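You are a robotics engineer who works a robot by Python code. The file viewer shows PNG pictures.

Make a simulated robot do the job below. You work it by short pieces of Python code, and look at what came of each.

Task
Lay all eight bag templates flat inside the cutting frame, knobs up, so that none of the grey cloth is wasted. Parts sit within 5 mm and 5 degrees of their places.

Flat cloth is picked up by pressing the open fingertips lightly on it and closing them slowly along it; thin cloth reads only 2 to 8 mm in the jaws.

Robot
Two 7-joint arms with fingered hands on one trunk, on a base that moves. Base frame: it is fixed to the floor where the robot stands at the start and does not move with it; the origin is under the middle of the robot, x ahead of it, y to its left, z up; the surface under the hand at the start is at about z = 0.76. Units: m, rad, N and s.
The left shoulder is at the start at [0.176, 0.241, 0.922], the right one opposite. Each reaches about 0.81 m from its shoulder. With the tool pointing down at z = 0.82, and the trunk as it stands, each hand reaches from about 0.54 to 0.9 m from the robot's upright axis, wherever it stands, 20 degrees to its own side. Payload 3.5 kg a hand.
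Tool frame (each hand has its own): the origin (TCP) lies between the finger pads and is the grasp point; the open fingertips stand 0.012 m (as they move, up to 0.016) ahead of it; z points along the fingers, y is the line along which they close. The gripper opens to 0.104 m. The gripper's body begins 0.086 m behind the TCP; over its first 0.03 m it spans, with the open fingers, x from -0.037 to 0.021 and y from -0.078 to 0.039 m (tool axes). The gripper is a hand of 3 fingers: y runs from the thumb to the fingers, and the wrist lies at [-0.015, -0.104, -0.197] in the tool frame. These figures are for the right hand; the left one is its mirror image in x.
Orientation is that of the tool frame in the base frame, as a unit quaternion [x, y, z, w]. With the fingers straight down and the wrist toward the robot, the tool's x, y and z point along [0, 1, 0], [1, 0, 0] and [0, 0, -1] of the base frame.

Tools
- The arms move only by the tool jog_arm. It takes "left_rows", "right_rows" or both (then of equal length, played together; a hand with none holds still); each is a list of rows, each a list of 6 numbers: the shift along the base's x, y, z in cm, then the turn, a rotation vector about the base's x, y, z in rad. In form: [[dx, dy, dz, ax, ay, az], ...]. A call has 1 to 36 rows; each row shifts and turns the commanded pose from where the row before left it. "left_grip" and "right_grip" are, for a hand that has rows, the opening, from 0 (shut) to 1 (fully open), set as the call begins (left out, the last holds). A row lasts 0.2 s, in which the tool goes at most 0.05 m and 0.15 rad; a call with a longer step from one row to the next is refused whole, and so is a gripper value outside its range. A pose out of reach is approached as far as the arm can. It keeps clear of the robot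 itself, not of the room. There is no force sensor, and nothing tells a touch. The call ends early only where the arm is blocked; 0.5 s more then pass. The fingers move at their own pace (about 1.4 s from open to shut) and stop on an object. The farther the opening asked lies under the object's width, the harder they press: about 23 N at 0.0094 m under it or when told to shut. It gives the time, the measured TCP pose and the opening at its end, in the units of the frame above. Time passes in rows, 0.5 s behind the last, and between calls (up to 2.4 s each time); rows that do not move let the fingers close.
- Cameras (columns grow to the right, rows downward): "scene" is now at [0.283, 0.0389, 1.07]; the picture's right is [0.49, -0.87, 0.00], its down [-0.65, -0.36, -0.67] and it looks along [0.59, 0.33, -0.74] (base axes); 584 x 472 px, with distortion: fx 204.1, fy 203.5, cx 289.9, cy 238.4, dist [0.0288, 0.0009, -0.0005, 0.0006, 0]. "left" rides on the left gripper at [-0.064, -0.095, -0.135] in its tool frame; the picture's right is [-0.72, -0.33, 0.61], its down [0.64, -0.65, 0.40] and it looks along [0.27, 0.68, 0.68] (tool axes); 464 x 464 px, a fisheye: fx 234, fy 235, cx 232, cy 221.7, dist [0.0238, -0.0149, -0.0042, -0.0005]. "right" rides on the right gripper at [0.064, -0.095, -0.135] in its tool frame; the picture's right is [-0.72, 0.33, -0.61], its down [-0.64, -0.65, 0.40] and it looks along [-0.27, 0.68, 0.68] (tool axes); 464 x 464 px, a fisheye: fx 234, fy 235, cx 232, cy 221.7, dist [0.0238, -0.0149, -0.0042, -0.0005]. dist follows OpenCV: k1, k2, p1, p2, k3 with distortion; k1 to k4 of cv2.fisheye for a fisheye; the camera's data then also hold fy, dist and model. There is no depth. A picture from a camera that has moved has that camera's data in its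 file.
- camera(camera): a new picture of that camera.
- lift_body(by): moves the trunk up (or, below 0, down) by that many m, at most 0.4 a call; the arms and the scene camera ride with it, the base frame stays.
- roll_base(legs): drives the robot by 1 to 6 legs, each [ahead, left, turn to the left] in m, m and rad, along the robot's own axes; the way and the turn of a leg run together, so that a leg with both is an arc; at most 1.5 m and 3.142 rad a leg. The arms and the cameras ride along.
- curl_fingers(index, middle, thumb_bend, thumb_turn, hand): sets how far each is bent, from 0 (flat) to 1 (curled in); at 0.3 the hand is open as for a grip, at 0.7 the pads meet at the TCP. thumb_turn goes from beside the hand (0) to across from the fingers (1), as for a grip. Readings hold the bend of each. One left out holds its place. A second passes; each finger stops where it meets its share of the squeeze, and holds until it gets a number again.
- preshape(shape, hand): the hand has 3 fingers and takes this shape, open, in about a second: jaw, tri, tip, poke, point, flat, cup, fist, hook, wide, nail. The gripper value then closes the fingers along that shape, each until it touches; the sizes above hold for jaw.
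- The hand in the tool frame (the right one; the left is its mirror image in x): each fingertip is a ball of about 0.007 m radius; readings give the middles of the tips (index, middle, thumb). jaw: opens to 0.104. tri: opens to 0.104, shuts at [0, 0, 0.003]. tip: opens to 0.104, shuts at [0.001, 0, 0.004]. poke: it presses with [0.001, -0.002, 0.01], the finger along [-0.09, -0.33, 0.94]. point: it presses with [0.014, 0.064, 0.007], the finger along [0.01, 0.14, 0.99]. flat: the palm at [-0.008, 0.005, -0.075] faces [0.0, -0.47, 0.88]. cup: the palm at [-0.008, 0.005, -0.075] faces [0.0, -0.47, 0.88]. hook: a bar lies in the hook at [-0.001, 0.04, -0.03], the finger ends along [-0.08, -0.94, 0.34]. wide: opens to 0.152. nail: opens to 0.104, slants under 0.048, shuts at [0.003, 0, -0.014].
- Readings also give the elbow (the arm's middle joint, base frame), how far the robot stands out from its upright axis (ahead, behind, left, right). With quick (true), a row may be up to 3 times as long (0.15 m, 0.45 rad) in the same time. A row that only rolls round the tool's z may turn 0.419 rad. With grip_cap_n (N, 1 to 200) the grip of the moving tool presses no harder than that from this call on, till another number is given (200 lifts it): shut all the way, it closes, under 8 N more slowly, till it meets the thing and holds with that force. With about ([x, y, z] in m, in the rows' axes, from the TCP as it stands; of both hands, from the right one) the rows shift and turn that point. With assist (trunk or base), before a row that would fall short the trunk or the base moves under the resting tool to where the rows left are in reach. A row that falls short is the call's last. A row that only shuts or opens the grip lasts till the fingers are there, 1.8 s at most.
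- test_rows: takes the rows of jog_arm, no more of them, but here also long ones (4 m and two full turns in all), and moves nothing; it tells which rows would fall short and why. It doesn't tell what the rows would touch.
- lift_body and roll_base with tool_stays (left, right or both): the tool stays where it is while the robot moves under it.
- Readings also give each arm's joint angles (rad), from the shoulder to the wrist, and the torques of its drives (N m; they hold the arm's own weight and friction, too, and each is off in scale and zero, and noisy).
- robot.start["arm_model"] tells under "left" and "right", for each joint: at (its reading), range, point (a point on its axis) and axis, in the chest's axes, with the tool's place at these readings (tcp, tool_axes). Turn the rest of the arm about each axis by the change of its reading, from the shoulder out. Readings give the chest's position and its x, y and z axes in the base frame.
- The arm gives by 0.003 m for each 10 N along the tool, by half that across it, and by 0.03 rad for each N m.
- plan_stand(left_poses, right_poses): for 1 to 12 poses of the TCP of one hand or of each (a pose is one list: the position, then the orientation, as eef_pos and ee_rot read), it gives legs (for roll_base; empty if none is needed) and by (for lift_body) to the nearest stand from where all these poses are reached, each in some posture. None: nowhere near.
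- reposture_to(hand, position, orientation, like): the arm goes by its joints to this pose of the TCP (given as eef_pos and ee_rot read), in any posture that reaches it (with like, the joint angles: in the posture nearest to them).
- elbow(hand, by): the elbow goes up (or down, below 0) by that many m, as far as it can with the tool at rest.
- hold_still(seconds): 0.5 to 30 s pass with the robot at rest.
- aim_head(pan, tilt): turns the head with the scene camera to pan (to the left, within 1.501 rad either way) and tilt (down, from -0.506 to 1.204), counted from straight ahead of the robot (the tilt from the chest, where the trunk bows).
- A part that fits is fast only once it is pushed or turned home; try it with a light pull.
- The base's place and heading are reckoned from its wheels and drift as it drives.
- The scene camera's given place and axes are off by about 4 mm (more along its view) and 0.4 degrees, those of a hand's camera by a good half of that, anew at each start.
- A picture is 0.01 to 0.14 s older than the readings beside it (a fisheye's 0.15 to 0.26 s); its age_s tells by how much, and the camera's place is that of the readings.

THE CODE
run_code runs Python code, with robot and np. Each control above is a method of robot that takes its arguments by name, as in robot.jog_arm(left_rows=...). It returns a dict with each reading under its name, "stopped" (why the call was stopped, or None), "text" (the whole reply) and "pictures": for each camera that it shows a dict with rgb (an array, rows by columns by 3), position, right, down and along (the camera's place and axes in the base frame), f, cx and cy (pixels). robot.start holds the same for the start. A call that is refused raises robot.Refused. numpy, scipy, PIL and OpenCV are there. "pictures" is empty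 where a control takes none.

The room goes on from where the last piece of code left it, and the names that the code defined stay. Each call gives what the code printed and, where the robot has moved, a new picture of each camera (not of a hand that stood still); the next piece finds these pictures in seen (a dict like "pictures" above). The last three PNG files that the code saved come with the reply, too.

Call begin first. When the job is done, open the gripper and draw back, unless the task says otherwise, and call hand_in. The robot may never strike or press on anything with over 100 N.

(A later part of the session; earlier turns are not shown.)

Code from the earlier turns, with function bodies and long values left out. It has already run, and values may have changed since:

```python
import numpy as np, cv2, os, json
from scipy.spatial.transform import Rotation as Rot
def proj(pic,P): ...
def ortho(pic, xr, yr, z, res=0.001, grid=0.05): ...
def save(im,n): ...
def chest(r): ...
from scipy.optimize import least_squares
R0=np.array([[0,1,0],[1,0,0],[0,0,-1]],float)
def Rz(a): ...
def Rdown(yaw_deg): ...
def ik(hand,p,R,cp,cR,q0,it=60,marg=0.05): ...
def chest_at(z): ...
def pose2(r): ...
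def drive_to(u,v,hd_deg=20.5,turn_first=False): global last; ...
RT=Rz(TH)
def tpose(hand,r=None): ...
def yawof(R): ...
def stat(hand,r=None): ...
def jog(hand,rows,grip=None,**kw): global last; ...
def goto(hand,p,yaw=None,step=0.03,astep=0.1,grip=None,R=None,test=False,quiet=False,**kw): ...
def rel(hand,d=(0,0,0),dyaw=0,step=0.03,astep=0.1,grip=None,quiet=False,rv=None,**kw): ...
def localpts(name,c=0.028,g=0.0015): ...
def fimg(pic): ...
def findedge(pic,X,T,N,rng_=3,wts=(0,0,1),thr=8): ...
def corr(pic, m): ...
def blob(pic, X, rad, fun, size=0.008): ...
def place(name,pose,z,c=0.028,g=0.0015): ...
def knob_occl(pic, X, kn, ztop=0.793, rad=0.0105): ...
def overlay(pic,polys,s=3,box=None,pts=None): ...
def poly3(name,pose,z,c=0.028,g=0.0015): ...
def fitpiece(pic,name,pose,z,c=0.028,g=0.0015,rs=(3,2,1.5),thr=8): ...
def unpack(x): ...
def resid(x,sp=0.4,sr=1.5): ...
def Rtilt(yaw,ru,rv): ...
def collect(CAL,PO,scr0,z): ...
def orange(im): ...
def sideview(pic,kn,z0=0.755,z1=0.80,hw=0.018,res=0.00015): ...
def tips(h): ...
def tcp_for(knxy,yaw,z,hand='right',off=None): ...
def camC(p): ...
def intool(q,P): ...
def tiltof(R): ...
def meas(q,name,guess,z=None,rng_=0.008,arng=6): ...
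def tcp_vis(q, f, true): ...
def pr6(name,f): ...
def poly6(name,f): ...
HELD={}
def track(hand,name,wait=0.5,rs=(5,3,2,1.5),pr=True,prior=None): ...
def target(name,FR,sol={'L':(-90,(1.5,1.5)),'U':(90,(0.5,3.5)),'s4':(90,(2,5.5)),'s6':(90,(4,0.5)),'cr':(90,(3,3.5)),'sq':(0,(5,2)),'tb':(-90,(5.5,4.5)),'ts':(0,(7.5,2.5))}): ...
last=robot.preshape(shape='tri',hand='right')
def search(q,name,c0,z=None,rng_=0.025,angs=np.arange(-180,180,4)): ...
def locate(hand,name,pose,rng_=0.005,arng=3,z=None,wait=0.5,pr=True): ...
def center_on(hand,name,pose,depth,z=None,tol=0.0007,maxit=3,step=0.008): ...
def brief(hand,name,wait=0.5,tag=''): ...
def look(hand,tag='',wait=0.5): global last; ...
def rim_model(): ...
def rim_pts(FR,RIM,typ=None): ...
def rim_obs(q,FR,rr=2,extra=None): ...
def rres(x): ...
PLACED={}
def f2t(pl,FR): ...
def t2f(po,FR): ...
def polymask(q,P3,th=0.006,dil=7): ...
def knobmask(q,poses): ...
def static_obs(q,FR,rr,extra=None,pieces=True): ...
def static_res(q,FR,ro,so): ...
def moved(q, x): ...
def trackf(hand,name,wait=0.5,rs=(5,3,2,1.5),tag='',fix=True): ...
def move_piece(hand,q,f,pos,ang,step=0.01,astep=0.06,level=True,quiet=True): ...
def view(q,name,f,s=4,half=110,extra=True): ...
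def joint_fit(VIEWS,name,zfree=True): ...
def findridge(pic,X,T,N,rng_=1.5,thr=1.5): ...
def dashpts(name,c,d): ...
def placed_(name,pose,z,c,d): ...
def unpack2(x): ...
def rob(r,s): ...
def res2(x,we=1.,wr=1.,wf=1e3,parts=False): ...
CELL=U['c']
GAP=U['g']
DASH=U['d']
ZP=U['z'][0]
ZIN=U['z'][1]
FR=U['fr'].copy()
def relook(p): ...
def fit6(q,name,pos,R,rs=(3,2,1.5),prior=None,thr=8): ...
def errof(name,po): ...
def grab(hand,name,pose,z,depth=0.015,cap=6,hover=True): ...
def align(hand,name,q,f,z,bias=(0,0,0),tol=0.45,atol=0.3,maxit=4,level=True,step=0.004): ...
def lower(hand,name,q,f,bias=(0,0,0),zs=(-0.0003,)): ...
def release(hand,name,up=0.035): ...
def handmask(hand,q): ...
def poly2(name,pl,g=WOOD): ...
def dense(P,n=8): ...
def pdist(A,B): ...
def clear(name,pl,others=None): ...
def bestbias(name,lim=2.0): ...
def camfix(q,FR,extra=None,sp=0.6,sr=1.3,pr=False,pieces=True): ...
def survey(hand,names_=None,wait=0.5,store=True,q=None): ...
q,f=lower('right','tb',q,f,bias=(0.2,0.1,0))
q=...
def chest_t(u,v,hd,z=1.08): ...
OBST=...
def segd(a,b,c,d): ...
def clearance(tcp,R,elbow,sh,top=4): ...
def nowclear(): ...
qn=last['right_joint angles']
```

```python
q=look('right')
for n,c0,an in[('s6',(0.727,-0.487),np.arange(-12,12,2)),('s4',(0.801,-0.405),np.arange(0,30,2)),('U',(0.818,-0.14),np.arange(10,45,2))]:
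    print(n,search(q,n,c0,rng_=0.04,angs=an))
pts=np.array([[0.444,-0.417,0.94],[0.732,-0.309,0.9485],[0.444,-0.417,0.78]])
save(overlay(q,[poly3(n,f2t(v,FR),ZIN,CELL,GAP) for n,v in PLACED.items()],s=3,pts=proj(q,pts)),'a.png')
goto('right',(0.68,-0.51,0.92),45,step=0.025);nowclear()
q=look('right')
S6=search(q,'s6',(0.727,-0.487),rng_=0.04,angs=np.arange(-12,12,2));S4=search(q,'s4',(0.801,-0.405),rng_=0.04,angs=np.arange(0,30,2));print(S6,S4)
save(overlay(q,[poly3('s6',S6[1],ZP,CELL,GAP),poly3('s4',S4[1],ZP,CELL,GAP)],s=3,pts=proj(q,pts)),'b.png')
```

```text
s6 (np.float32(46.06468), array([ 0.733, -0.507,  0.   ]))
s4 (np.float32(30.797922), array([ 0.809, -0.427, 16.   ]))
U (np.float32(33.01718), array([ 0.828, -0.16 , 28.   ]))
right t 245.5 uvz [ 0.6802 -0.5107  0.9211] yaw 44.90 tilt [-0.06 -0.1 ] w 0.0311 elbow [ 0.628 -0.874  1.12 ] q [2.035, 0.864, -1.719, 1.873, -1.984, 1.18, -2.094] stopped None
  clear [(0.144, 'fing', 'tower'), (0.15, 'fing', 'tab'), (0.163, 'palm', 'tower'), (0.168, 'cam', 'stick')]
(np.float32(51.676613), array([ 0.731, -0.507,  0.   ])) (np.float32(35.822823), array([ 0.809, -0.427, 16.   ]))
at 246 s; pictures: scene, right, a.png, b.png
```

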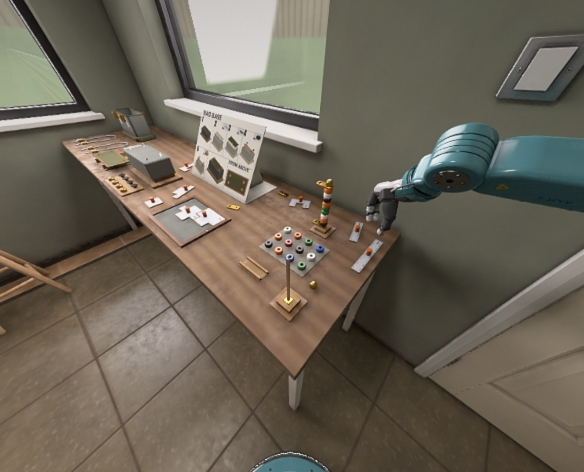

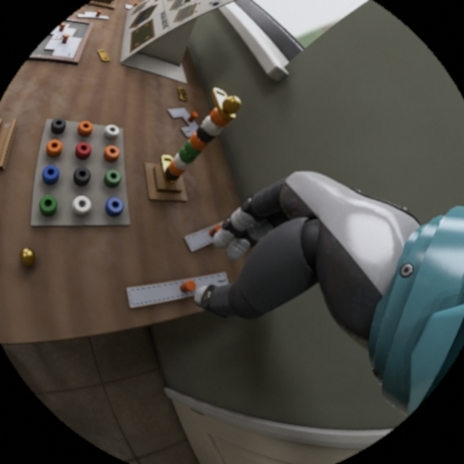

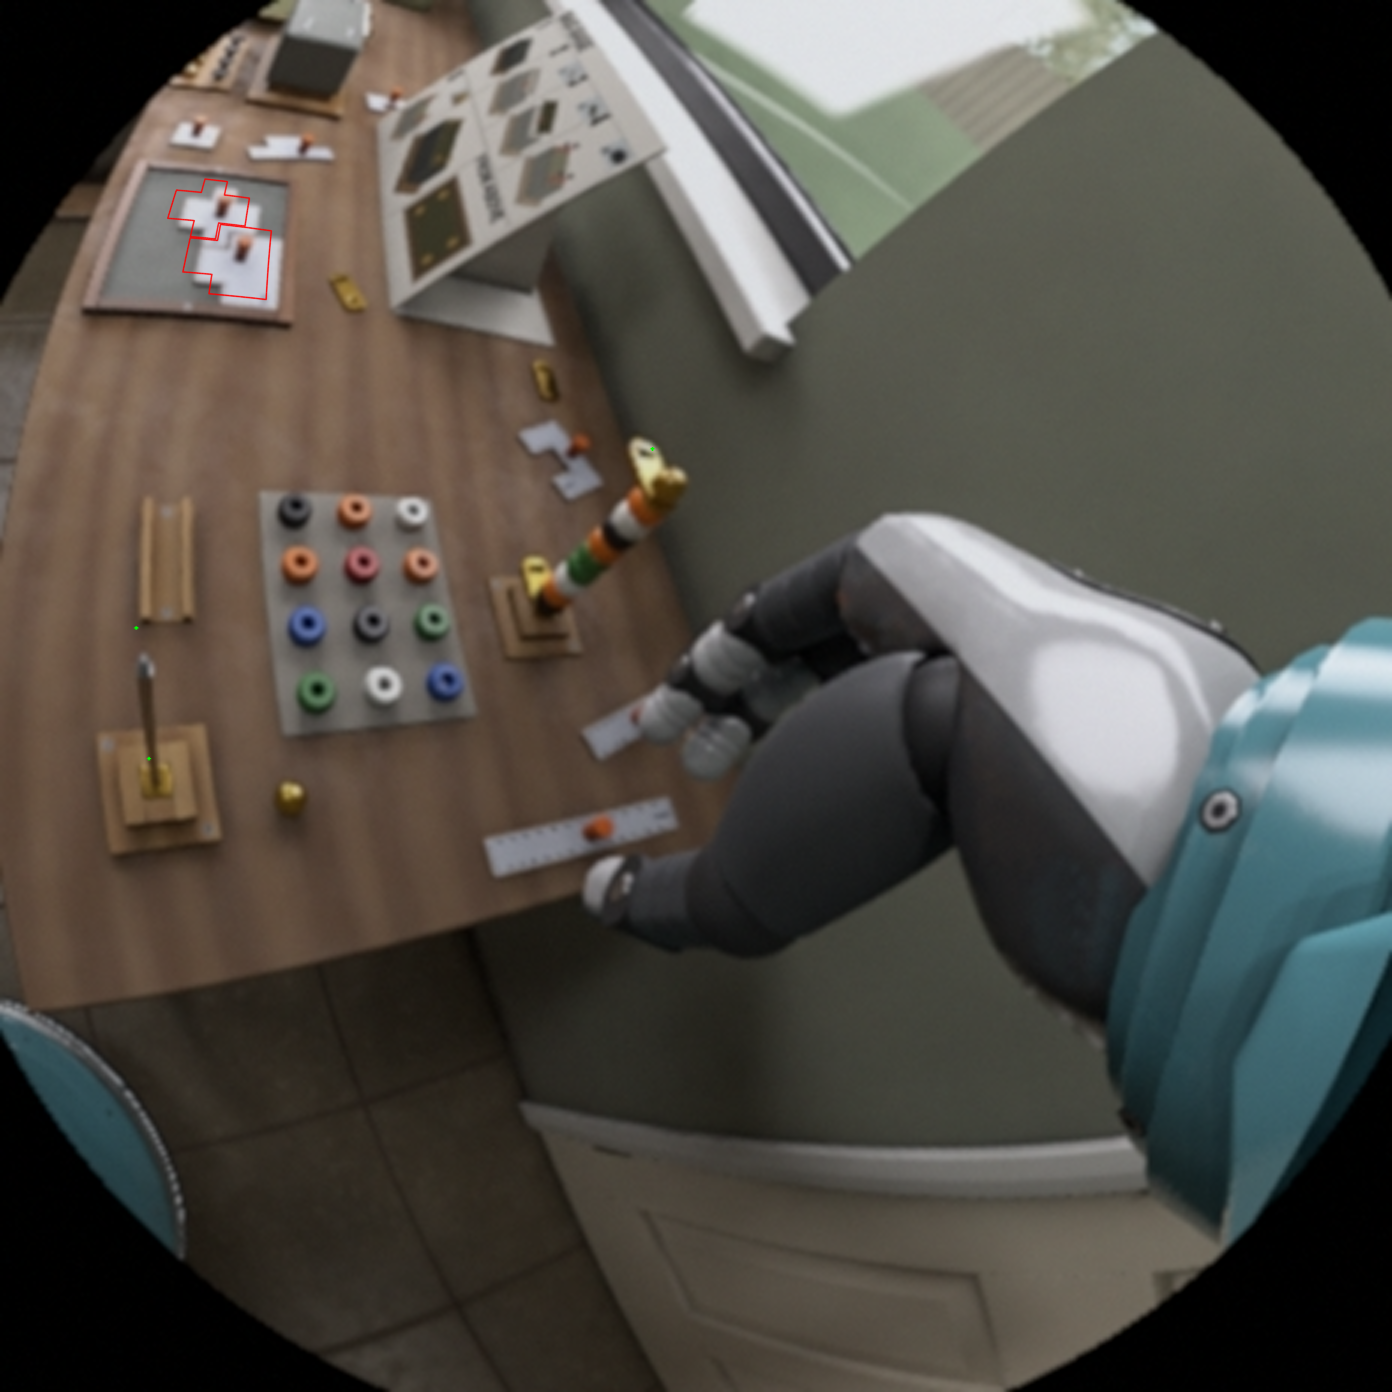

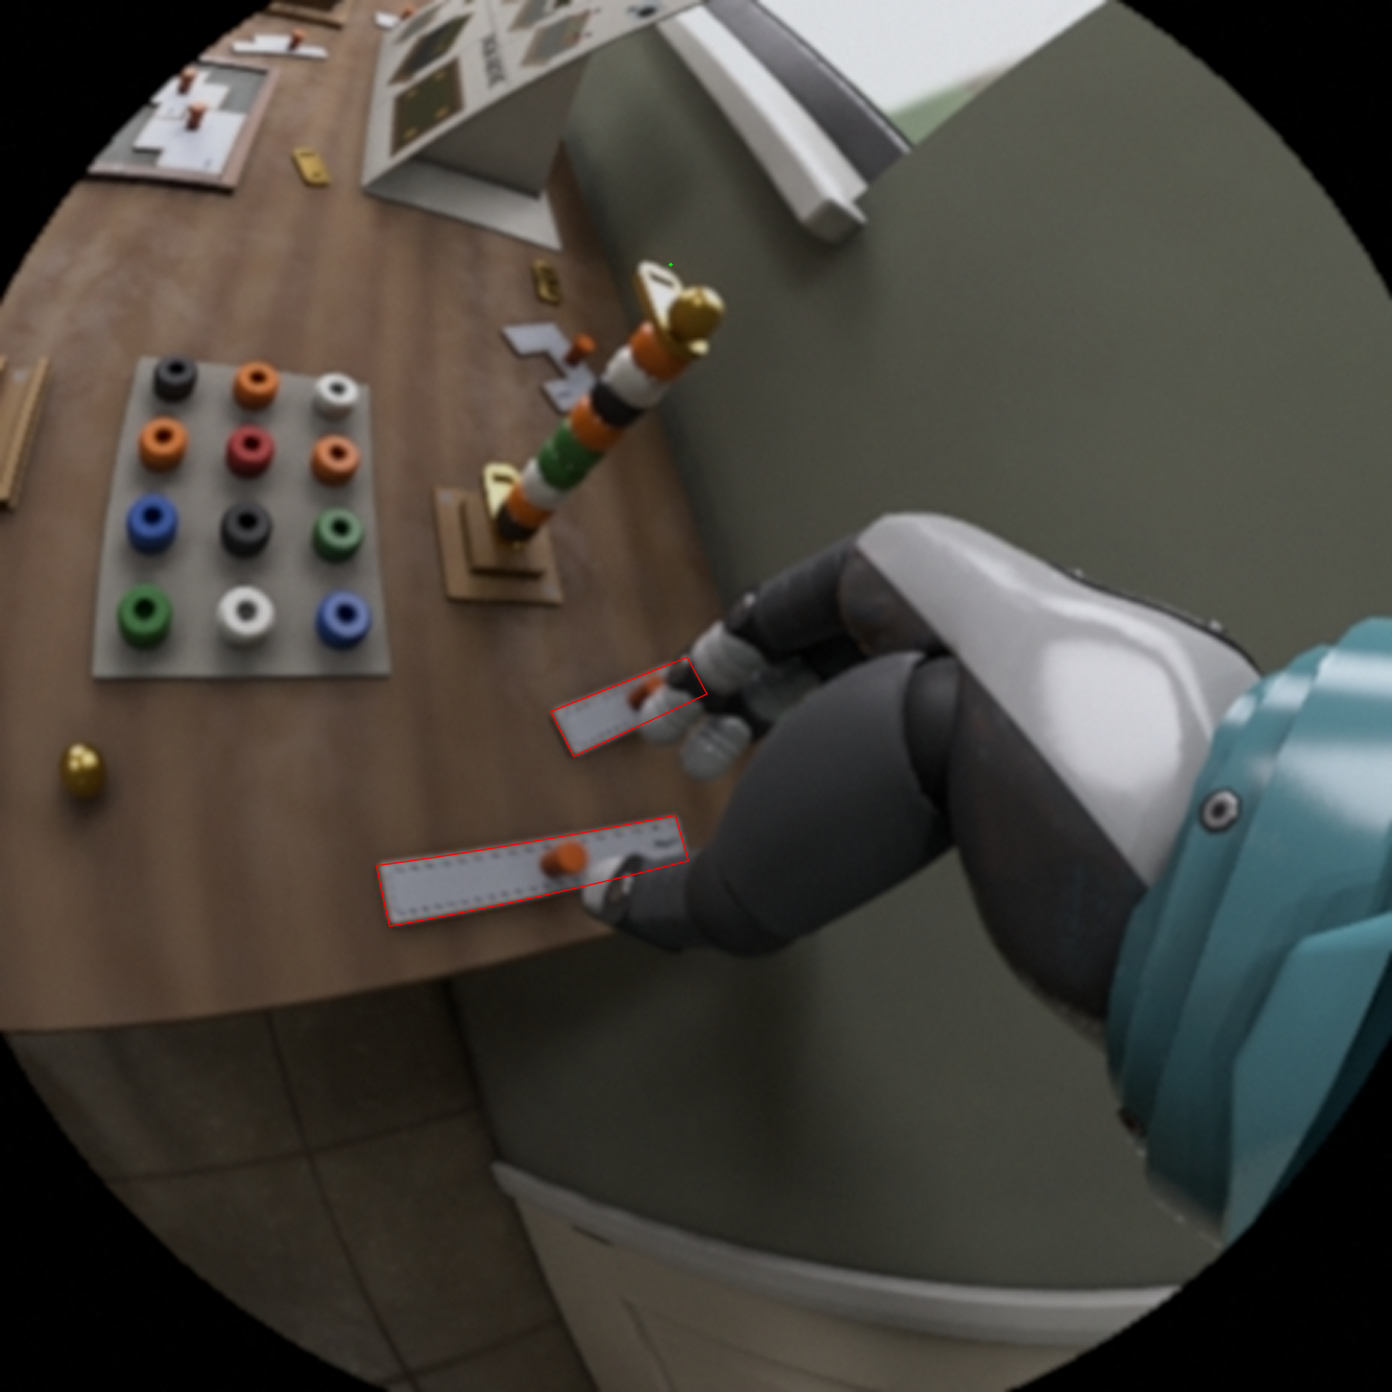

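```python
OB0=dict(OBST);WALL=0.925
def setoff(du,dv):
    global OBST,OFF
    OFF=np.array([du,dv,0]);OBST={k:(tuple(np.array(a)+OFF),tuple(np.array(b)+OFF),r) for k,(a,b,r) in OB0.items()}
setoff(0.007,-0.02)
goto('right',(S6[1][0],S6[1][1],0.815),45,step=0.02,grip=0.34);nowclear()
q,f=grab('right','s6',S6[1],ZP)
rel('right',(0,0,0.003),step=0.002,quiet=True)
for k in range(4):q,f=brief('right','s6',1.0,'up')
print(f['sd'],f['dok'].sum())
save(view(q,'s6',f,4,130),'a.png')
```

```text
right t 247.8 uvz [ 0.7343 -0.5064  0.8141] yaw 44.90 tilt [-0.16 -0.03] w 0.0311 elbow [ 0.63  -0.86   1.071] q [1.81, 0.826, -1.78, 1.634, -2.128, 0.923, -2.164] stopped None
  clear [(0.116, 'fing', 'tower'), (0.124, 'palm', 'tower'), (0.13, 'fing', 'tab'), (0.13, 'palm', 'tab')]
s6 pos [ 0.7312 -0.5067  0.7659] ang -0.51 tilt [0.03 0.06] rms 0.20 frac 0.60 sd [0.11 0.06 0.41 0.17 0.16 0.04] in tool [ 1.34 -2.77 46.76]
   tcp [ 0.7341 -0.5056  0.8126] yaw 44.79 tilt [-0.09 -0.02]
s6 pos [ 0.7315 -0.5082  0.7663] ang -0.41 tilt [0.04 0.1 ] rms 0.24 frac 0.49 sd [0.11 0.06 0.38 0.17 0.16 0.05] in tool [-1.    1.27 32.45]
   tcp [ 0.7299 -0.5084  0.7988] yaw 44.83 tilt [-0.1  -0.05]
s6 pos [ 0.7313 -0.5082  0.7663] ang -0.41 tilt [0.04 0.1 ] rms 0.23 frac 0.50 sd [0.11 0.06 0.38 0.17 0.16 0.05] in tool [-0.82  1.18 32.58]
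   tcp [ 0.7299 -0.5084  0.7989] yaw 44.82 tilt [-0.1  -0.05]
s6 pos [ 0.7313 -0.5072  0.7662] ang -0.39 tilt [0.04 0.1 ] rms 0.26 frac 0.42 sd [0.11 0.08 0.36 0.17 0.16 0.07] in tool [-0.59  1.08 14.16]
   tcp [ 0.7301 -0.5075  0.7804] yaw 44.86 tilt [-0.02 -0.05]
s6 pos [ 0.7303 -0.508   0.7672] ang -0.46 tilt [0.07 0.13] rms 0.21 frac 0.41 sd [0.1  0.07 0.35 0.17 0.16 0.06] in tool [ 1.   -0.24 15.55]
   tcp [ 0.7312 -0.5085  0.7827] yaw 44.81 tilt [-0.1   0.03]
right tips [[0.0087, 0.0088, 0.0049], [-0.0084, 0.0098, 0.003], [-0.0007, -0.0093, 0.003]] bend [0.66, 0.69, 0.69, 1.0] w 0.004
closed t 256.3 pos [ 0.7314 -0.5086  0.7683] ang 0.95 tilt [-2.6  0.9] tool [-0.2  0.2 14.3] slip [ 2.4 -1.3 -1.4] fr 0.43 rms 0.30 w 0.0036 [[9.9, 8.6], [-8.4, 9.8], [-0.7, -9.3]]
up t 257.9 pos [ 0.7327 -0.5084  0.7726] ang 1.19 tilt [-2.8 -0.3] tool [-0.6 -0.2 13.5] slip [-0.7 -0.9 -0.2] fr 0.42 rms 0.30 w 0.0026 [[9.3, 9.2], [-8.4, 9.8], [-0.7, -11.2]]
up t 258.9 pos [ 0.7326 -0.5084  0.7732] ang 1.15 tilt [-3.6 -0.6] tool [-0.6 -0.3 12.9] slip [ 0.4 -0.8  0. ] fr 0.40 rms 0.28 w 0.0026 [[9.3, 9.2], [-8.4, 9.8], [-0.7, -11.2]]
up t 259.9 pos [ 0.7327 -0.5084  0.7727] ang 1.19 tilt [-2.9 -0.4] tool [-0.6 -0.2 13.4] slip [-0.4  0.7 -0. ] fr 0.42 rms 0.30 w 0.0026 [[9.3, 9.2], [-8.4, 9.8], [-0.7, -11.2]]
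up t 260.9 pos [ 0.7324 -0.508   0.7718] ang 0.31 tilt [-2.5  1.6] tool [-0.1 -0.2 14.3] slip [1.1 1.7 0.9] fr 0.39 rms 0.29 w 0.0043 [[9.3, 9.2], [-8.4, 9.8], [-0.7, -11.2]]
[0.49297356 0.32738677 2.46896826 7.45734614 1.97605229 0.25620665] 47
at 261 s; pictures: scene, right, a.png
```

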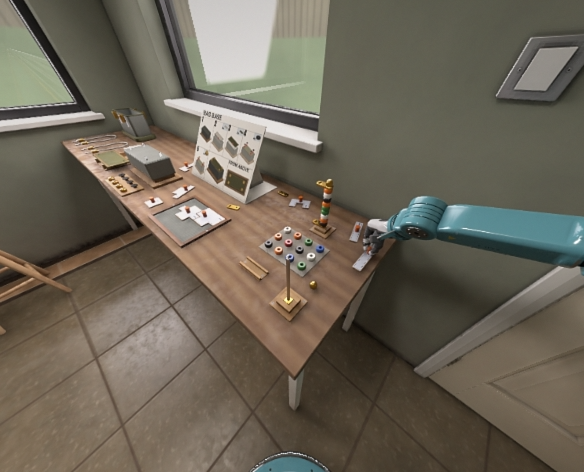

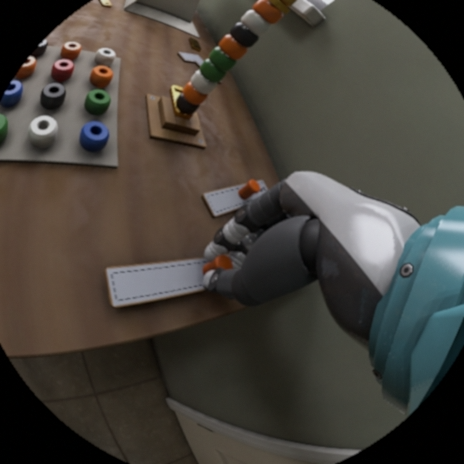

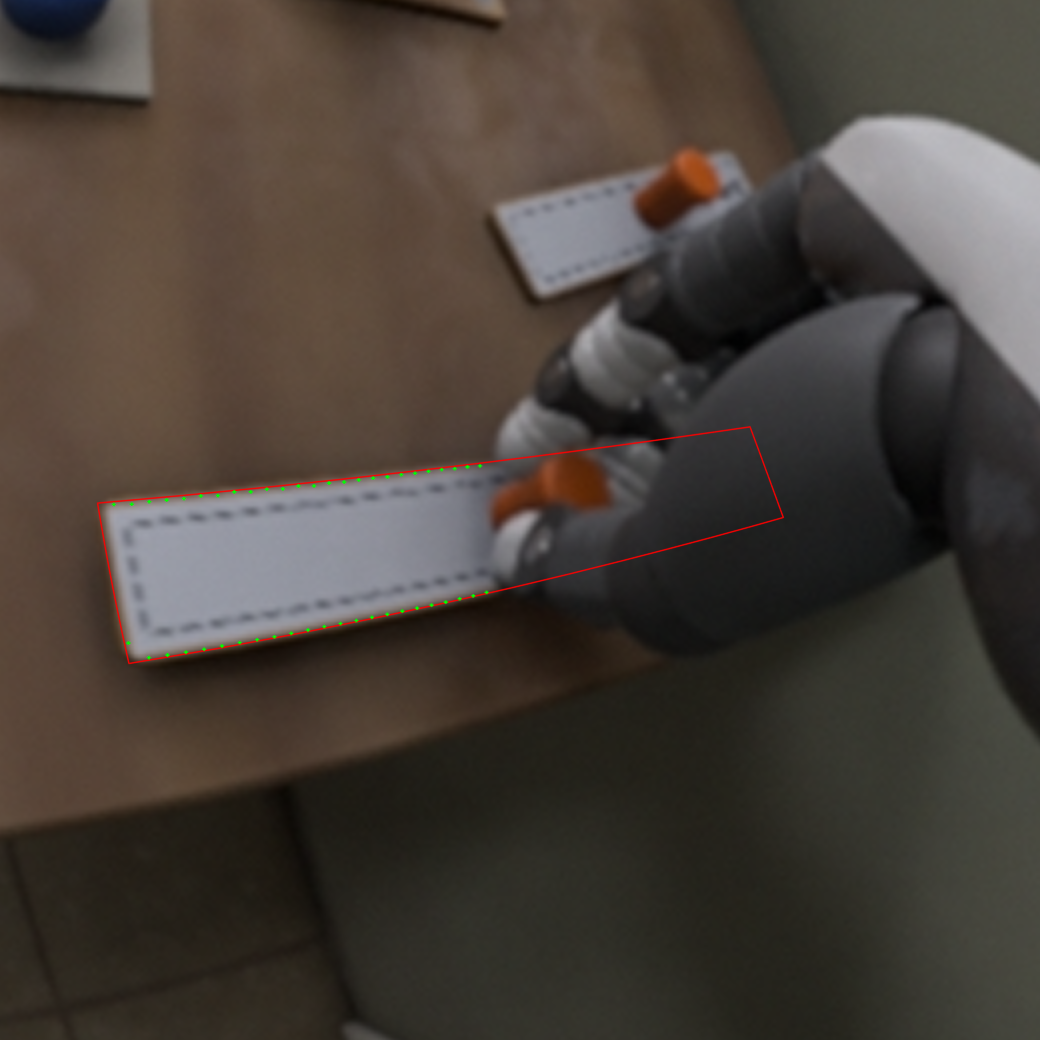

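```python
def knobpix(q):
    im=q['rgb'].astype(int)[240:295,190:250];mk=(im[...,0]-im[...,2]>70)&(im[...,0]>1.5*im[...,1])
    yy,xx=np.nonzero(mk);return (len(yy),round(xx.mean()+190,1),round(yy.mean()+240,1)) if len(yy) else (0,0,0)
def holdcheck(tag=''):
    q=look('right');k=knobpix(q);print(tag,'knob px',k,'w',last['right_grip_width'],(np.array(last['right_fingertips'])[:,:2]*1e3).round(1).tolist())
    if k[0]<60: raise RuntimeError('knob not seen')
    return q
print(knobpix(q))
rel('right',(0,0.005,0.03),step=0.008,quiet=True);holdcheck('3cm')
goto('right',(0.69,-0.49,0.93),45,step=0.015,quiet=True);holdcheck('high')
goto('right',(0.60,-0.47,1.03),45,step=0.015);nowclear();holdcheck('top')
def back_to_frame():
    drive_to(-0.02,-0.62,np.degrees(pose2(last)[2]));holdcheck()
    drive_to(-0.05,-0.3,np.degrees(pose2(last)[2]));holdcheck()
    drive_to(-0.05,-0.3,20.5);holdcheck()
    drive_to(-0.075,0.085,20.5);holdcheck()
back_to_frame();stat('right')
```

```text
(181, np.float64(219.0), np.float64(262.8))
3cm knob px (145, np.float64(219.8), np.float64(262.4)) w 0.0044 [[9.3, 9.2], [-8.4, 9.8], [-0.7, -11.2]]
high knob px (116, np.float64(219.3), np.float64(262.2)) w 0.0041 [[9.1, 9.2], [-8.4, 9.8], [-0.7, -11.2]]
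right t 267.7 uvz [ 0.5983 -0.4728  1.0298] yaw 44.79 tilt [-0.23  0.28] w 0.0041 elbow [ 0.611 -0.823  1.182] q [2.232, 0.654, -1.587, 1.861, -1.775, 1.438, -1.976] stopped None
  clear [(0.142, 'thumb', 'stick'), (0.155, 'fing', 'tower'), (0.158, 'fing', 'stick'), (0.164, 'fing', 'tab')]
top knob px (170, np.float64(219.1), np.float64(262.8)) w 0.0041 [[9.1, 9.2], [-8.4, 9.8], [-0.7, -11.2]]
drive [[-0.0003864460103888657, 0.16700983757451163, 0]] None [0.1985, -0.5871, 1.078] [-0.02  -0.619]
 knob px (180, np.float64(220.0), np.float64(262.8)) w 0.0041 [[9.1, 9.2], [-8.4, 9.8], [-0.7, -11.2]]
drive [[0.18783486076790984, 0.2604210602512351, 0]] None [0.0501, -0.2994, 1.076] [-0.058 -0.298]
 knob px (176, np.float64(219.5), np.float64(262.6)) w 0.0041 [[9.1, 9.2], [-8.4, 9.8], [-0.7, -11.2]]
drive [[0.004384307358168533, -0.0070980016631125185, 0], [0, 0, -0.7182075033411626]] None [0.0555, -0.2963, 0.373] [-0.052 -0.297]
 knob px (233, np.float64(218.1), np.float64(263.4)) w 0.0036 [[9.3, 8.6], [-8.4, 9.8], [-0.7, -11.2]]
drive [[-0.017407550738382082, 0.3822813984220533, 0], [0, 0, -0.015207503341162443]] None [-0.1035, 0.0598, 0.36] [-0.076  0.092]
 knob px (230, np.float64(218.2), np.float64(263.4)) w 0.0036 [[9.3, 8.6], [-8.4, 9.8], [-0.7, -11.2]]
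right t 279.6 uvz [ 0.4883 -0.0347  1.0307] yaw 4.00 tilt [0.05 0.32] w 0.0036 elbow [ 0.271 -0.308  1.18 ] q [2.232, 0.654, -1.588, 1.861, -1.775, 1.438, -1.977] stopped None
at 280 s; pictures: scene, right, left
```

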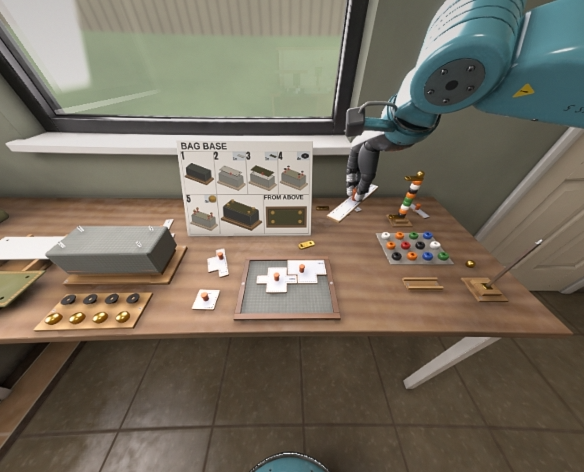

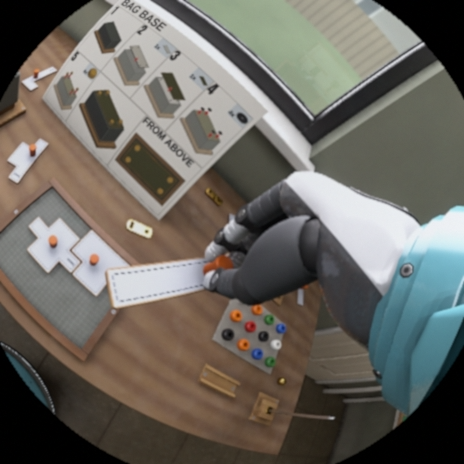

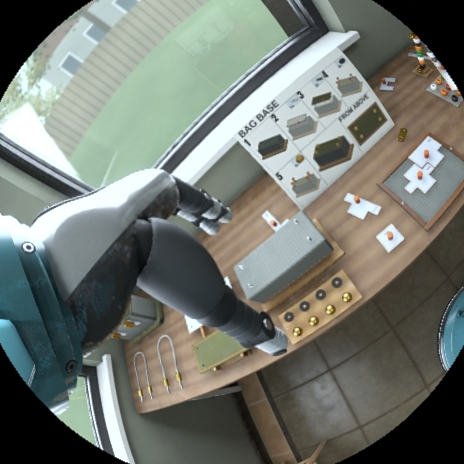

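```python
DZ=0.0
def coarse_frame(q,rng_=0.03,extra=None):
    B=fimg(q)[...,2];best=None
    d=np.arange(-rng_,rng_+1e-9,0.0015);D=np.stack(np.meshgrid(d,d,[0.],indexing='ij'),-1).reshape(-1,1,3)
    for da in np.arange(-2.5,2.6,0.5):
        F_=FR+[0,0,da];Xs=[];Ns=[]
        for n,v in PLACED.items():
            X,T,N=place(n,f2t(v,F_),ZIN,CELL,GAP);Xs.append(X[::2]);Ns.append(N[::2])
        X=np.vstack(Xs);N=np.vstack(Ns)
        a=proj(q,X-N*0.0018+D).astype(np.float32);b=proj(q,X+N*0.0012+D).astype(np.float32)
        df=cv2.remap(B,a[...,0],a[...,1],cv2.INTER_LINEAR)-cv2.remap(B,b[...,0],b[...,1],cv2.INTER_LINEAR)
        sc=np.clip(df,-20,70).mean(1);k=np.argmax(sc)
        if best is None or sc[k]>best[0]:best=(sc[k],F_+[D[k,0,0],D[k,0,1],0])
    return best
def fit_frame(qs,F0,extras=None):
    F_=np.array(F0,float);dz=0.
    for rr in(3,2,1.5):
        obs=[]
        for i,q in enumerate(qs):
            ex=extras[i] if extras else None;qq=moved(q,np.array([0,0,dz,0,0,0]))
            ro,so=static_obs(qq,F_,rr,ex);q2=dict(qq);q2['mask']=qq['mask']|knobmask(qq,[f2t(v,F_) for v in PLACED.values()])
            if ex is not None:q2['mask']=q2['mask']|ex
            po_=[]
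            for n_,v in PLACED.items():
                if rr>1.6:
                    X,T,N=place(n_,f2t(v,F_),ZIN,CELL,GAP);e,n,ok,s=findedge(q2,X,T,N,rr);po_.append((n_,0,e,n,ok))
                else:
                    X,T,N=placed_(n_,f2t(v,F_),ZIN,CELL,DASH);e,n,ok,s=findridge(q2,X,T,N,1.25);po_.append((n_,1,e,n,ok))
            obs.append((q,ro,so,po_))
        def fn(x):
            Fx=F_+x[:3]*[1e-3,1e-3,1];r=[[x[3]/1.0]]
            for q,ro,so,po_ in obs:
                p=moved(q,np.array([0,0,x[3],0,0,0]));r.append(static_res(p,Fx,ro,so))
                for n_,ty,e,n,ok in po_:
                    X=(place(n_,f2t(PLACED[n_],Fx),ZIN,CELL,GAP) if ty==0 else placed_(n_,f2t(PLACED[n_],Fx),ZIN,CELL,DASH))[0]
                    r.append(rob(((proj(p,X)-e)*n).sum(1)[ok],0.3)/0.8)
            return np.concatenate(r)
        o=least_squares(fn,[0,0,0,dz]);F_=F_+o.x[:3]*[1e-3,1e-3,1];dz=o.x[3]
    print('frame',F_.round(4),'cam dz %.2f'%dz,'rms %.2f'%np.sqrt(np.mean(o.fun**2)),len(o.fun));return F_
FR0=FR.copy()
def heldmask(q,name,hand='right'):
    h=HELD[hand];return polymask(q,poly6(name,dict(pos=q['pt']+q['Rt']@h['pt'],R=q['Rt']@h['Rt'])),dil=15)
def refind(name=None,rng_=0.03):
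    global FR
    q=look('right');sc,F_=coarse_frame(q,rng_);print('coarse',sc,F_.round(4))
    FR=fit_frame([q],F_,[heldmask(q,name)] if name else None);setoff(*(FR-FR0)[:2]);return q
goto('right',(0.42,0.05,0.88),-20,step=0.02,quiet=True);holdcheck()
q=refind('s6')
save(overlay(q,[poly3(n,f2t(v,FR),ZIN,CELL,GAP) for n,v in PLACED.items()]+[poly3('s6',target('s6',FR),ZIN,CELL,GAP)],s=3),'a.png');stat('right')
```

```text
knob px (270, np.float64(218.8), np.float64(263.7)) w 0.0036 [[9.3, 8.6], [-8.4, 9.8], [-0.7, -11.2]]
coarse 62.367966 [0.4559 0.1024 1.1535]
frame [0.4555 0.1024 0.8264] cam dz -0.36 rms 0.31 132
right t 283.0 uvz [0.4189 0.0506 0.8785] yaw -19.69 tilt [0.06 0.15] w 0.0036 elbow [ 0.328 -0.202  1.13 ] q [2.009, 0.279, -1.766, 2.018, -2.028, 1.682, -1.054] stopped None
at 283 s; pictures: scene, right, a.png
```

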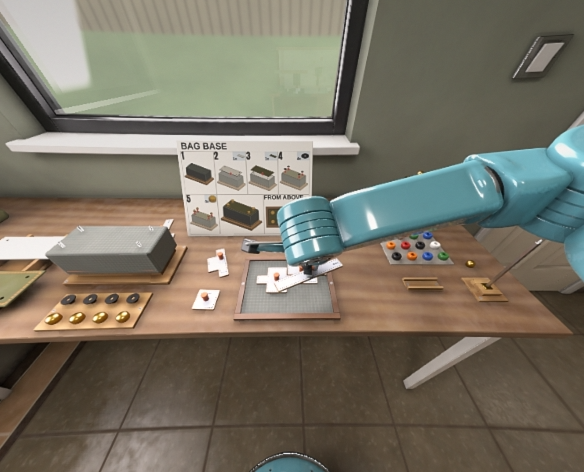

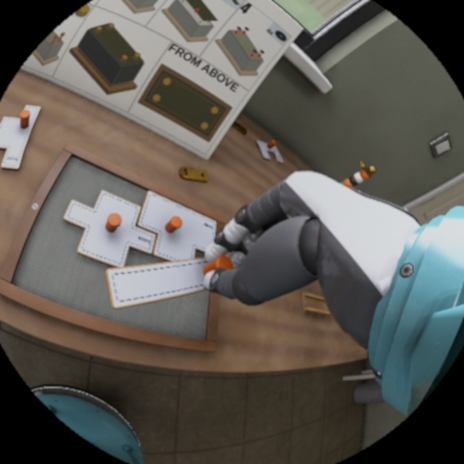

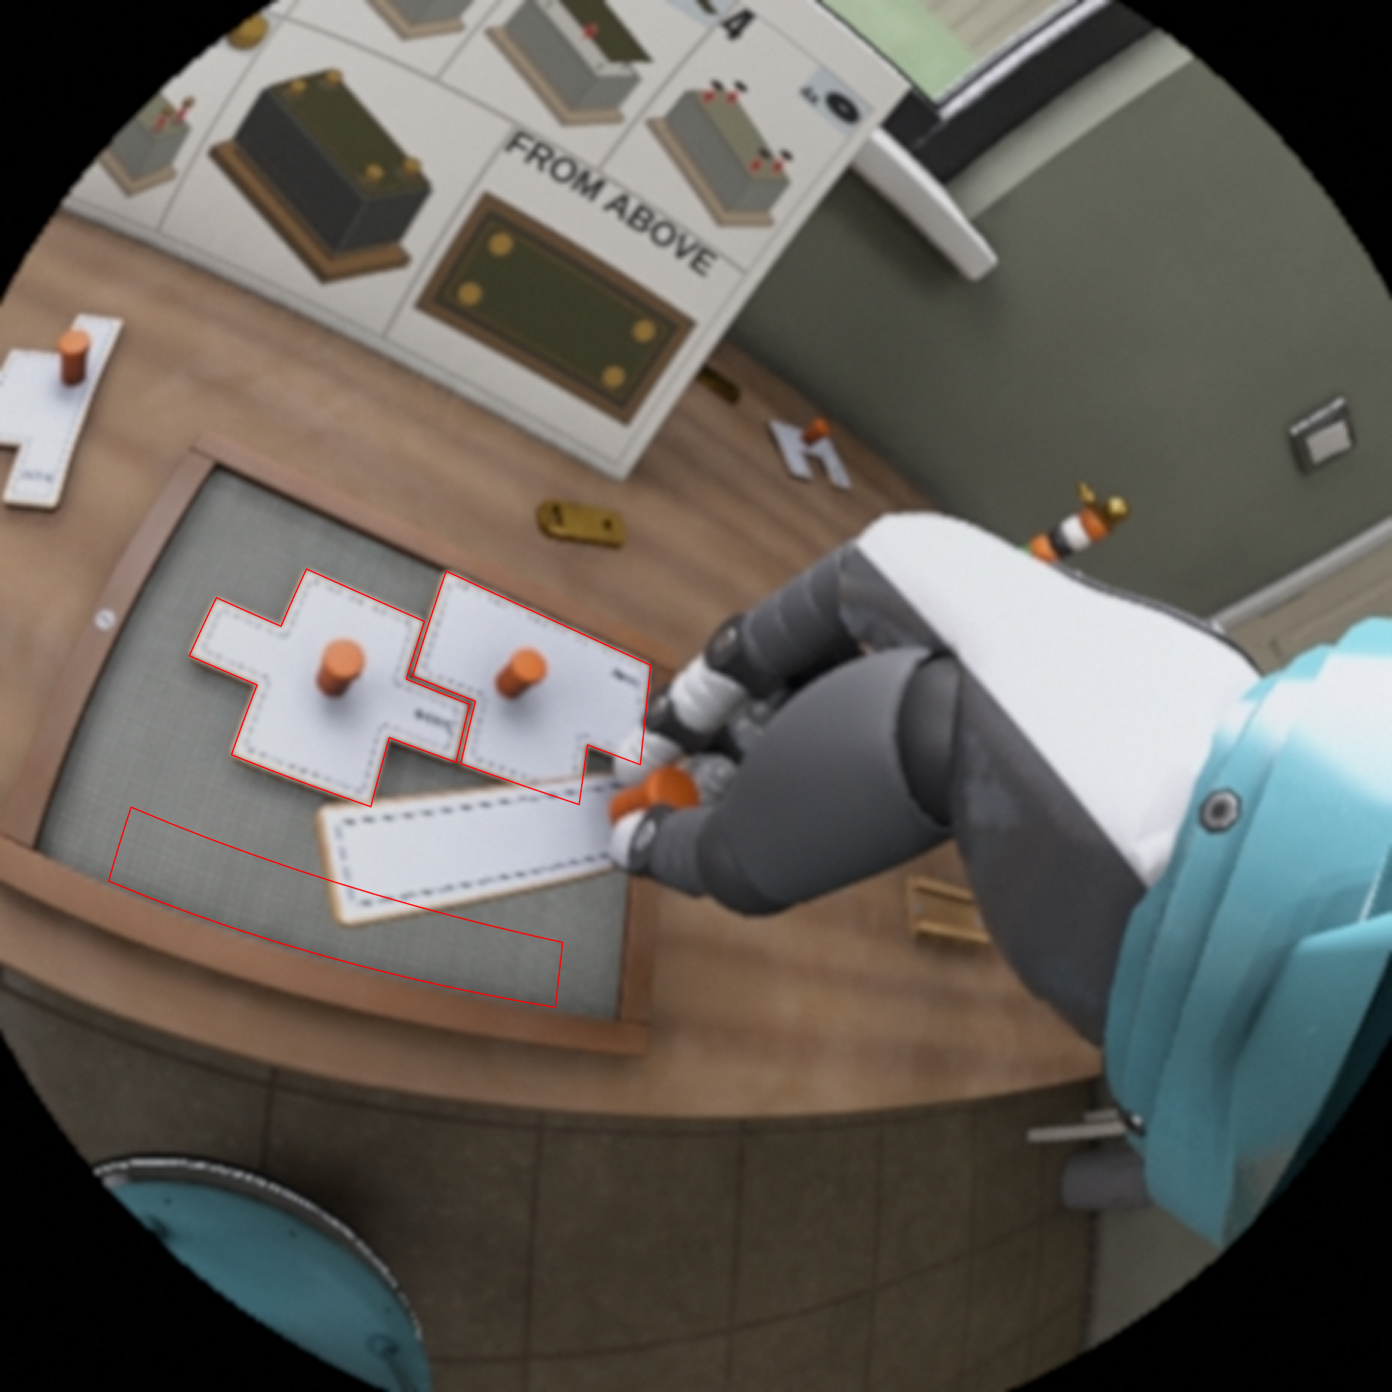

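```python
import inspect
def _fit6(q,name,pos,R,rs=(3,2,1.5),prior=None,thr=8,we=0.6,wd=1.0,gsd=0.2,tprior=None):
    X0,T0,N0=localpts(name,CELL,GAP);D0,DT,DN=dashpts(name,CELL,DASH);pos=np.array(pos,float);pos0=pos.copy();Rp=R.copy();dg=0.
    for it,rr in enumerate(rs):
        X=X0@R.T+pos;e,n,ok,s=findedge(q,X,T0@R.T,N0@R.T,rr,thr=thr);ok&=~knob_occl(q,X,pos,ztop=pos[2]+0.023)
        Dx=D0@R.T+pos;de,dn,dok,ds=findridge(q,Dx,DT@R.T,DN@R.T,1.25);dok&=~knob_occl(q,Dx,pos,ztop=pos[2]+0.023)
        if rr>2:dok[:]=False
        def f(x):
            Rn=Rot.from_rotvec(x[3:6]*0.01).as_matrix()@R;pn=pos+x[:3]*1e-3
            r=we*rob(((proj(q,(X0-N0*x[6]*1e-3)@Rn.T+pn)-e)*n).sum(1)[ok],0.3)
            r2=wd*rob(((proj(q,D0@Rn.T+pn)-de)*dn).sum(1)[dok],0.3)
            r=np.r_[r,r2,0.25*x[6]/gsd,x[:6]*0.003]
            if prior is not None:
                rv=Rot.from_matrix(Rn@Rp.T).as_rotvec()
                r=np.r_[r,0.3*(pn[2]-pos0[2])/prior[0],0.3*rv[:2]/np.radians(prior[1])]
            if tprior is not None:
                r=np.r_[r,0.3*(intool(q,pn)-tprior[0])/tprior[1],0.3*Rot.from_matrix(Rn@(q['Rt']@tprior[2]).T).as_rotvec()[:2]/np.radians(tprior[3])]
            return r
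        o=least_squares(f,np.r_[np.zeros(6),dg]);R=Rot.from_rotvec(o.x[3:6]*0.01).as_matrix()@R;pos=pos+o.x[:3]*1e-3;dg=o.x[6]
    res=((proj(q,(X0-N0*dg*1e-3)@R.T+pos)-e)*n).sum(1);ok2=ok&(np.abs(res)<0.8)
    rd=((proj(q,D0@R.T+pos)-de)*dn).sum(1);dok&=np.abs(rd)<0.6
    sd=np.sqrt(np.diag(np.linalg.pinv(o.jac.T@o.jac)))[:6]*0.2
    ang=np.degrees(np.arctan2(R[1,0]-R[0,1],R[0,0]+R[1,1]));tl=np.degrees(Rot.from_matrix(R@Rz(np.radians(ang)).T).as_rotvec())[:2]
    return dict(pos=pos,R=R,ang=ang,tilt=tl,e=e,ok=ok2,de=de,dok=dok,dg=dg,drms=np.sqrt(np.mean(rd[dok]**2)) if dok.any() else 0,rms=np.sqrt(np.mean(res[ok2]**2)) if ok2.any() else 9,frac=ok2.mean(),sd=sd,pt=intool(q,pos),Rt=q['Rt'].T@R)
TP={'right':None}
def fit6(q,name,pos,R,rs=(3,2,1.5),prior=None,thr=8,tprior=None):
    f=_fit6(q,name,pos,R,rs=rs,prior=prior,thr=thr,tprior=tprior)
    if f['dok'].sum()>=14:
        return _fit6(q,name,f['pos'] if prior is None else np.r_[f['pos'][:2],pos[2]],f['R'] if prior is None else Rz(np.radians(f['ang'])),rs=(1.5,),prior=prior,thr=thr,we=0.25,tprior=tprior)
    return f
def track(hand,name,wait=0.5,rs=(5,3,2,1.5),pr=True,prior=None):
    q=look(hand,wait=wait);h=HELD[hand]
    f=fit6(q,name,q['pt']+q['Rt']@h['pt'],q['Rt']@h['Rt'],rs=rs,tprior=TP[hand]);HELD[hand]=f;return q,f
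def trackf(hand,name,wait=0.5,rs=(5,3,2,1.5),tag='',fix=True):
    q=look(hand,wait=wait);h=HELD[hand]
    if fix:q=camfix(q,FR,extra=polymask(q,poly6(name,dict(pos=q['pt']+q['Rt']@h['pt'],R=q['Rt']@h['Rt'])),dil=11))
    f=fit6(q,name,q['pt']+q['Rt']@h['pt'],q['Rt']@h['Rt'],rs=rs,tprior=TP[hand])
    dr=np.degrees(Rot.from_matrix(f['Rt']@h['Rt'].T).as_rotvec())
    f['err']=errof(name,np.r_[f['pos'][:2],f['ang']])
    print(tag,'t',last['time'],'err',f['err'].round(2),'z %.1f'%((f['pos'][2]-ZIN)*1e3),'tilt',f['tilt'].round(1),'tool',(f['pt']*1e3).round(1),'slip',dr.round(1),'fr %.2f d%d rms %.2f %.2f'%(f['frac'],f['dok'].sum(),f['rms'],f['drms']),'sd',f['sd'][:3].round(2),'yaw %.1f'%yawof(q['Rt']),('fix',q['fix'].round(1).tolist(),int(q['ro']['ok'].sum()),len(q['so'])) if fix else '')
    if f['frac']<0.15: raise RuntimeError('lost the piece')
    HELD[hand]=f;return q,f
def grab(hand,name,pose,z,depth=0.015,cap=6,hover=True):
    TP[hand]=None
    if hover: q,f=center_on(hand,name,pose,0.032,z=z,tol=0.002,maxit=1);pose=f['pose']
    q,f=center_on(hand,name,pose,depth,z=z,step=0.005)
    HELD[hand]=f;TP[hand]=(np.array([0.0005,-0.0002,f['pt'][2]]),np.array([0.0015,0.0015,0.001]),f['Rt'],3.0)
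    jog(hand,[[0]*6]*8,grip=0,grip_cap_n=cap)
    return brief(hand,name,0.5,'closed')
TP['right']=(np.array([0.0005,-0.0002,0.0153]),np.array([0.0015,0.0015,0.001]),R0.T@Rz(np.radians(-45)),3.0)
q,f=trackf('right','s6',rs=(8,5,3,2,1.5))
tg=target('s6',FR)
move_piece('right',q,f,[tg[0]+0.008,tg[1],0.80],f['ang']-f['err'][2],step=0.015,quiet=False)
q,f=trackf('right','s6')
bs=(8,0,0)
q,f=align('right','s6',q,f,ZIN+0.008,bias=bs,tol=1.5,atol=1,maxit=2)
save(view(q,'s6',f,3,200),'a.png')
```

```text
t 283.5 err [ 32.98 -51.93  25.34] z 94.4 tilt [1.3 0.6] tool [-0.7  0.5 15.2] slip [-2.1  1.5 -0.4] fr 0.32 d49 rms 0.43 0.06 sd [0.13 0.22 0.57] yaw -19.8 ('fix', [0.1, -0.1, -0.3, 0.4, 0.2, -0.0], 82, 1)
right t 285.5 uvz [0.3949 0.1023 0.8167] yaw -45.00 tilt [-1.47  0.27] w 0.0033 elbow [ 0.331 -0.102  1.081] q [1.855, -0.066, -1.817, 1.689, -1.922, 1.881, -0.616] stopped None
 t 286.0 err [ 9.05 -0.38 -1.59] z 33.2 tilt [-0.5 -0. ] tool [-0.6  0.5 15.1] slip [-0.3 -0.1  1.7] fr 0.39 d49 rms 0.28 0.08 sd [0.1  0.24 0.57] yaw -45.0 ('fix', [-0.7, 0.2, 0.7, 0.1, 0.2, -0.7], 79, 1)
al t 288.4 err [6.58 0.21 1.18] z 8.0 tilt [1.7 0.8] tool [-0.6  0.2 15.3] slip [ 1.7  0.5 -1.4] fr 0.37 d49 rms 0.44 0.06 sd [0.09 0.25 0.57] yaw -43.7 ('fix', [-0.0, -0.0, -0.3, 0.6, 0.4, -1.2], 75, 1)
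al t 289.5 err [ 7.94  0.19 -0.06] z 7.8 tilt [ 0.1 -0.1] tool [-0.6  0.3 15.2] slip [-0.2 -0.   0. ] fr 0.40 d49 rms 0.41 0.06 sd [0.1  0.25 0.57] yaw -44.9 ('fix', [0.6, 0.6, -0.1, 0.6, -0.1, -0.5], 75, 1)
at 289 s; pictures: scene, right, a.png
```

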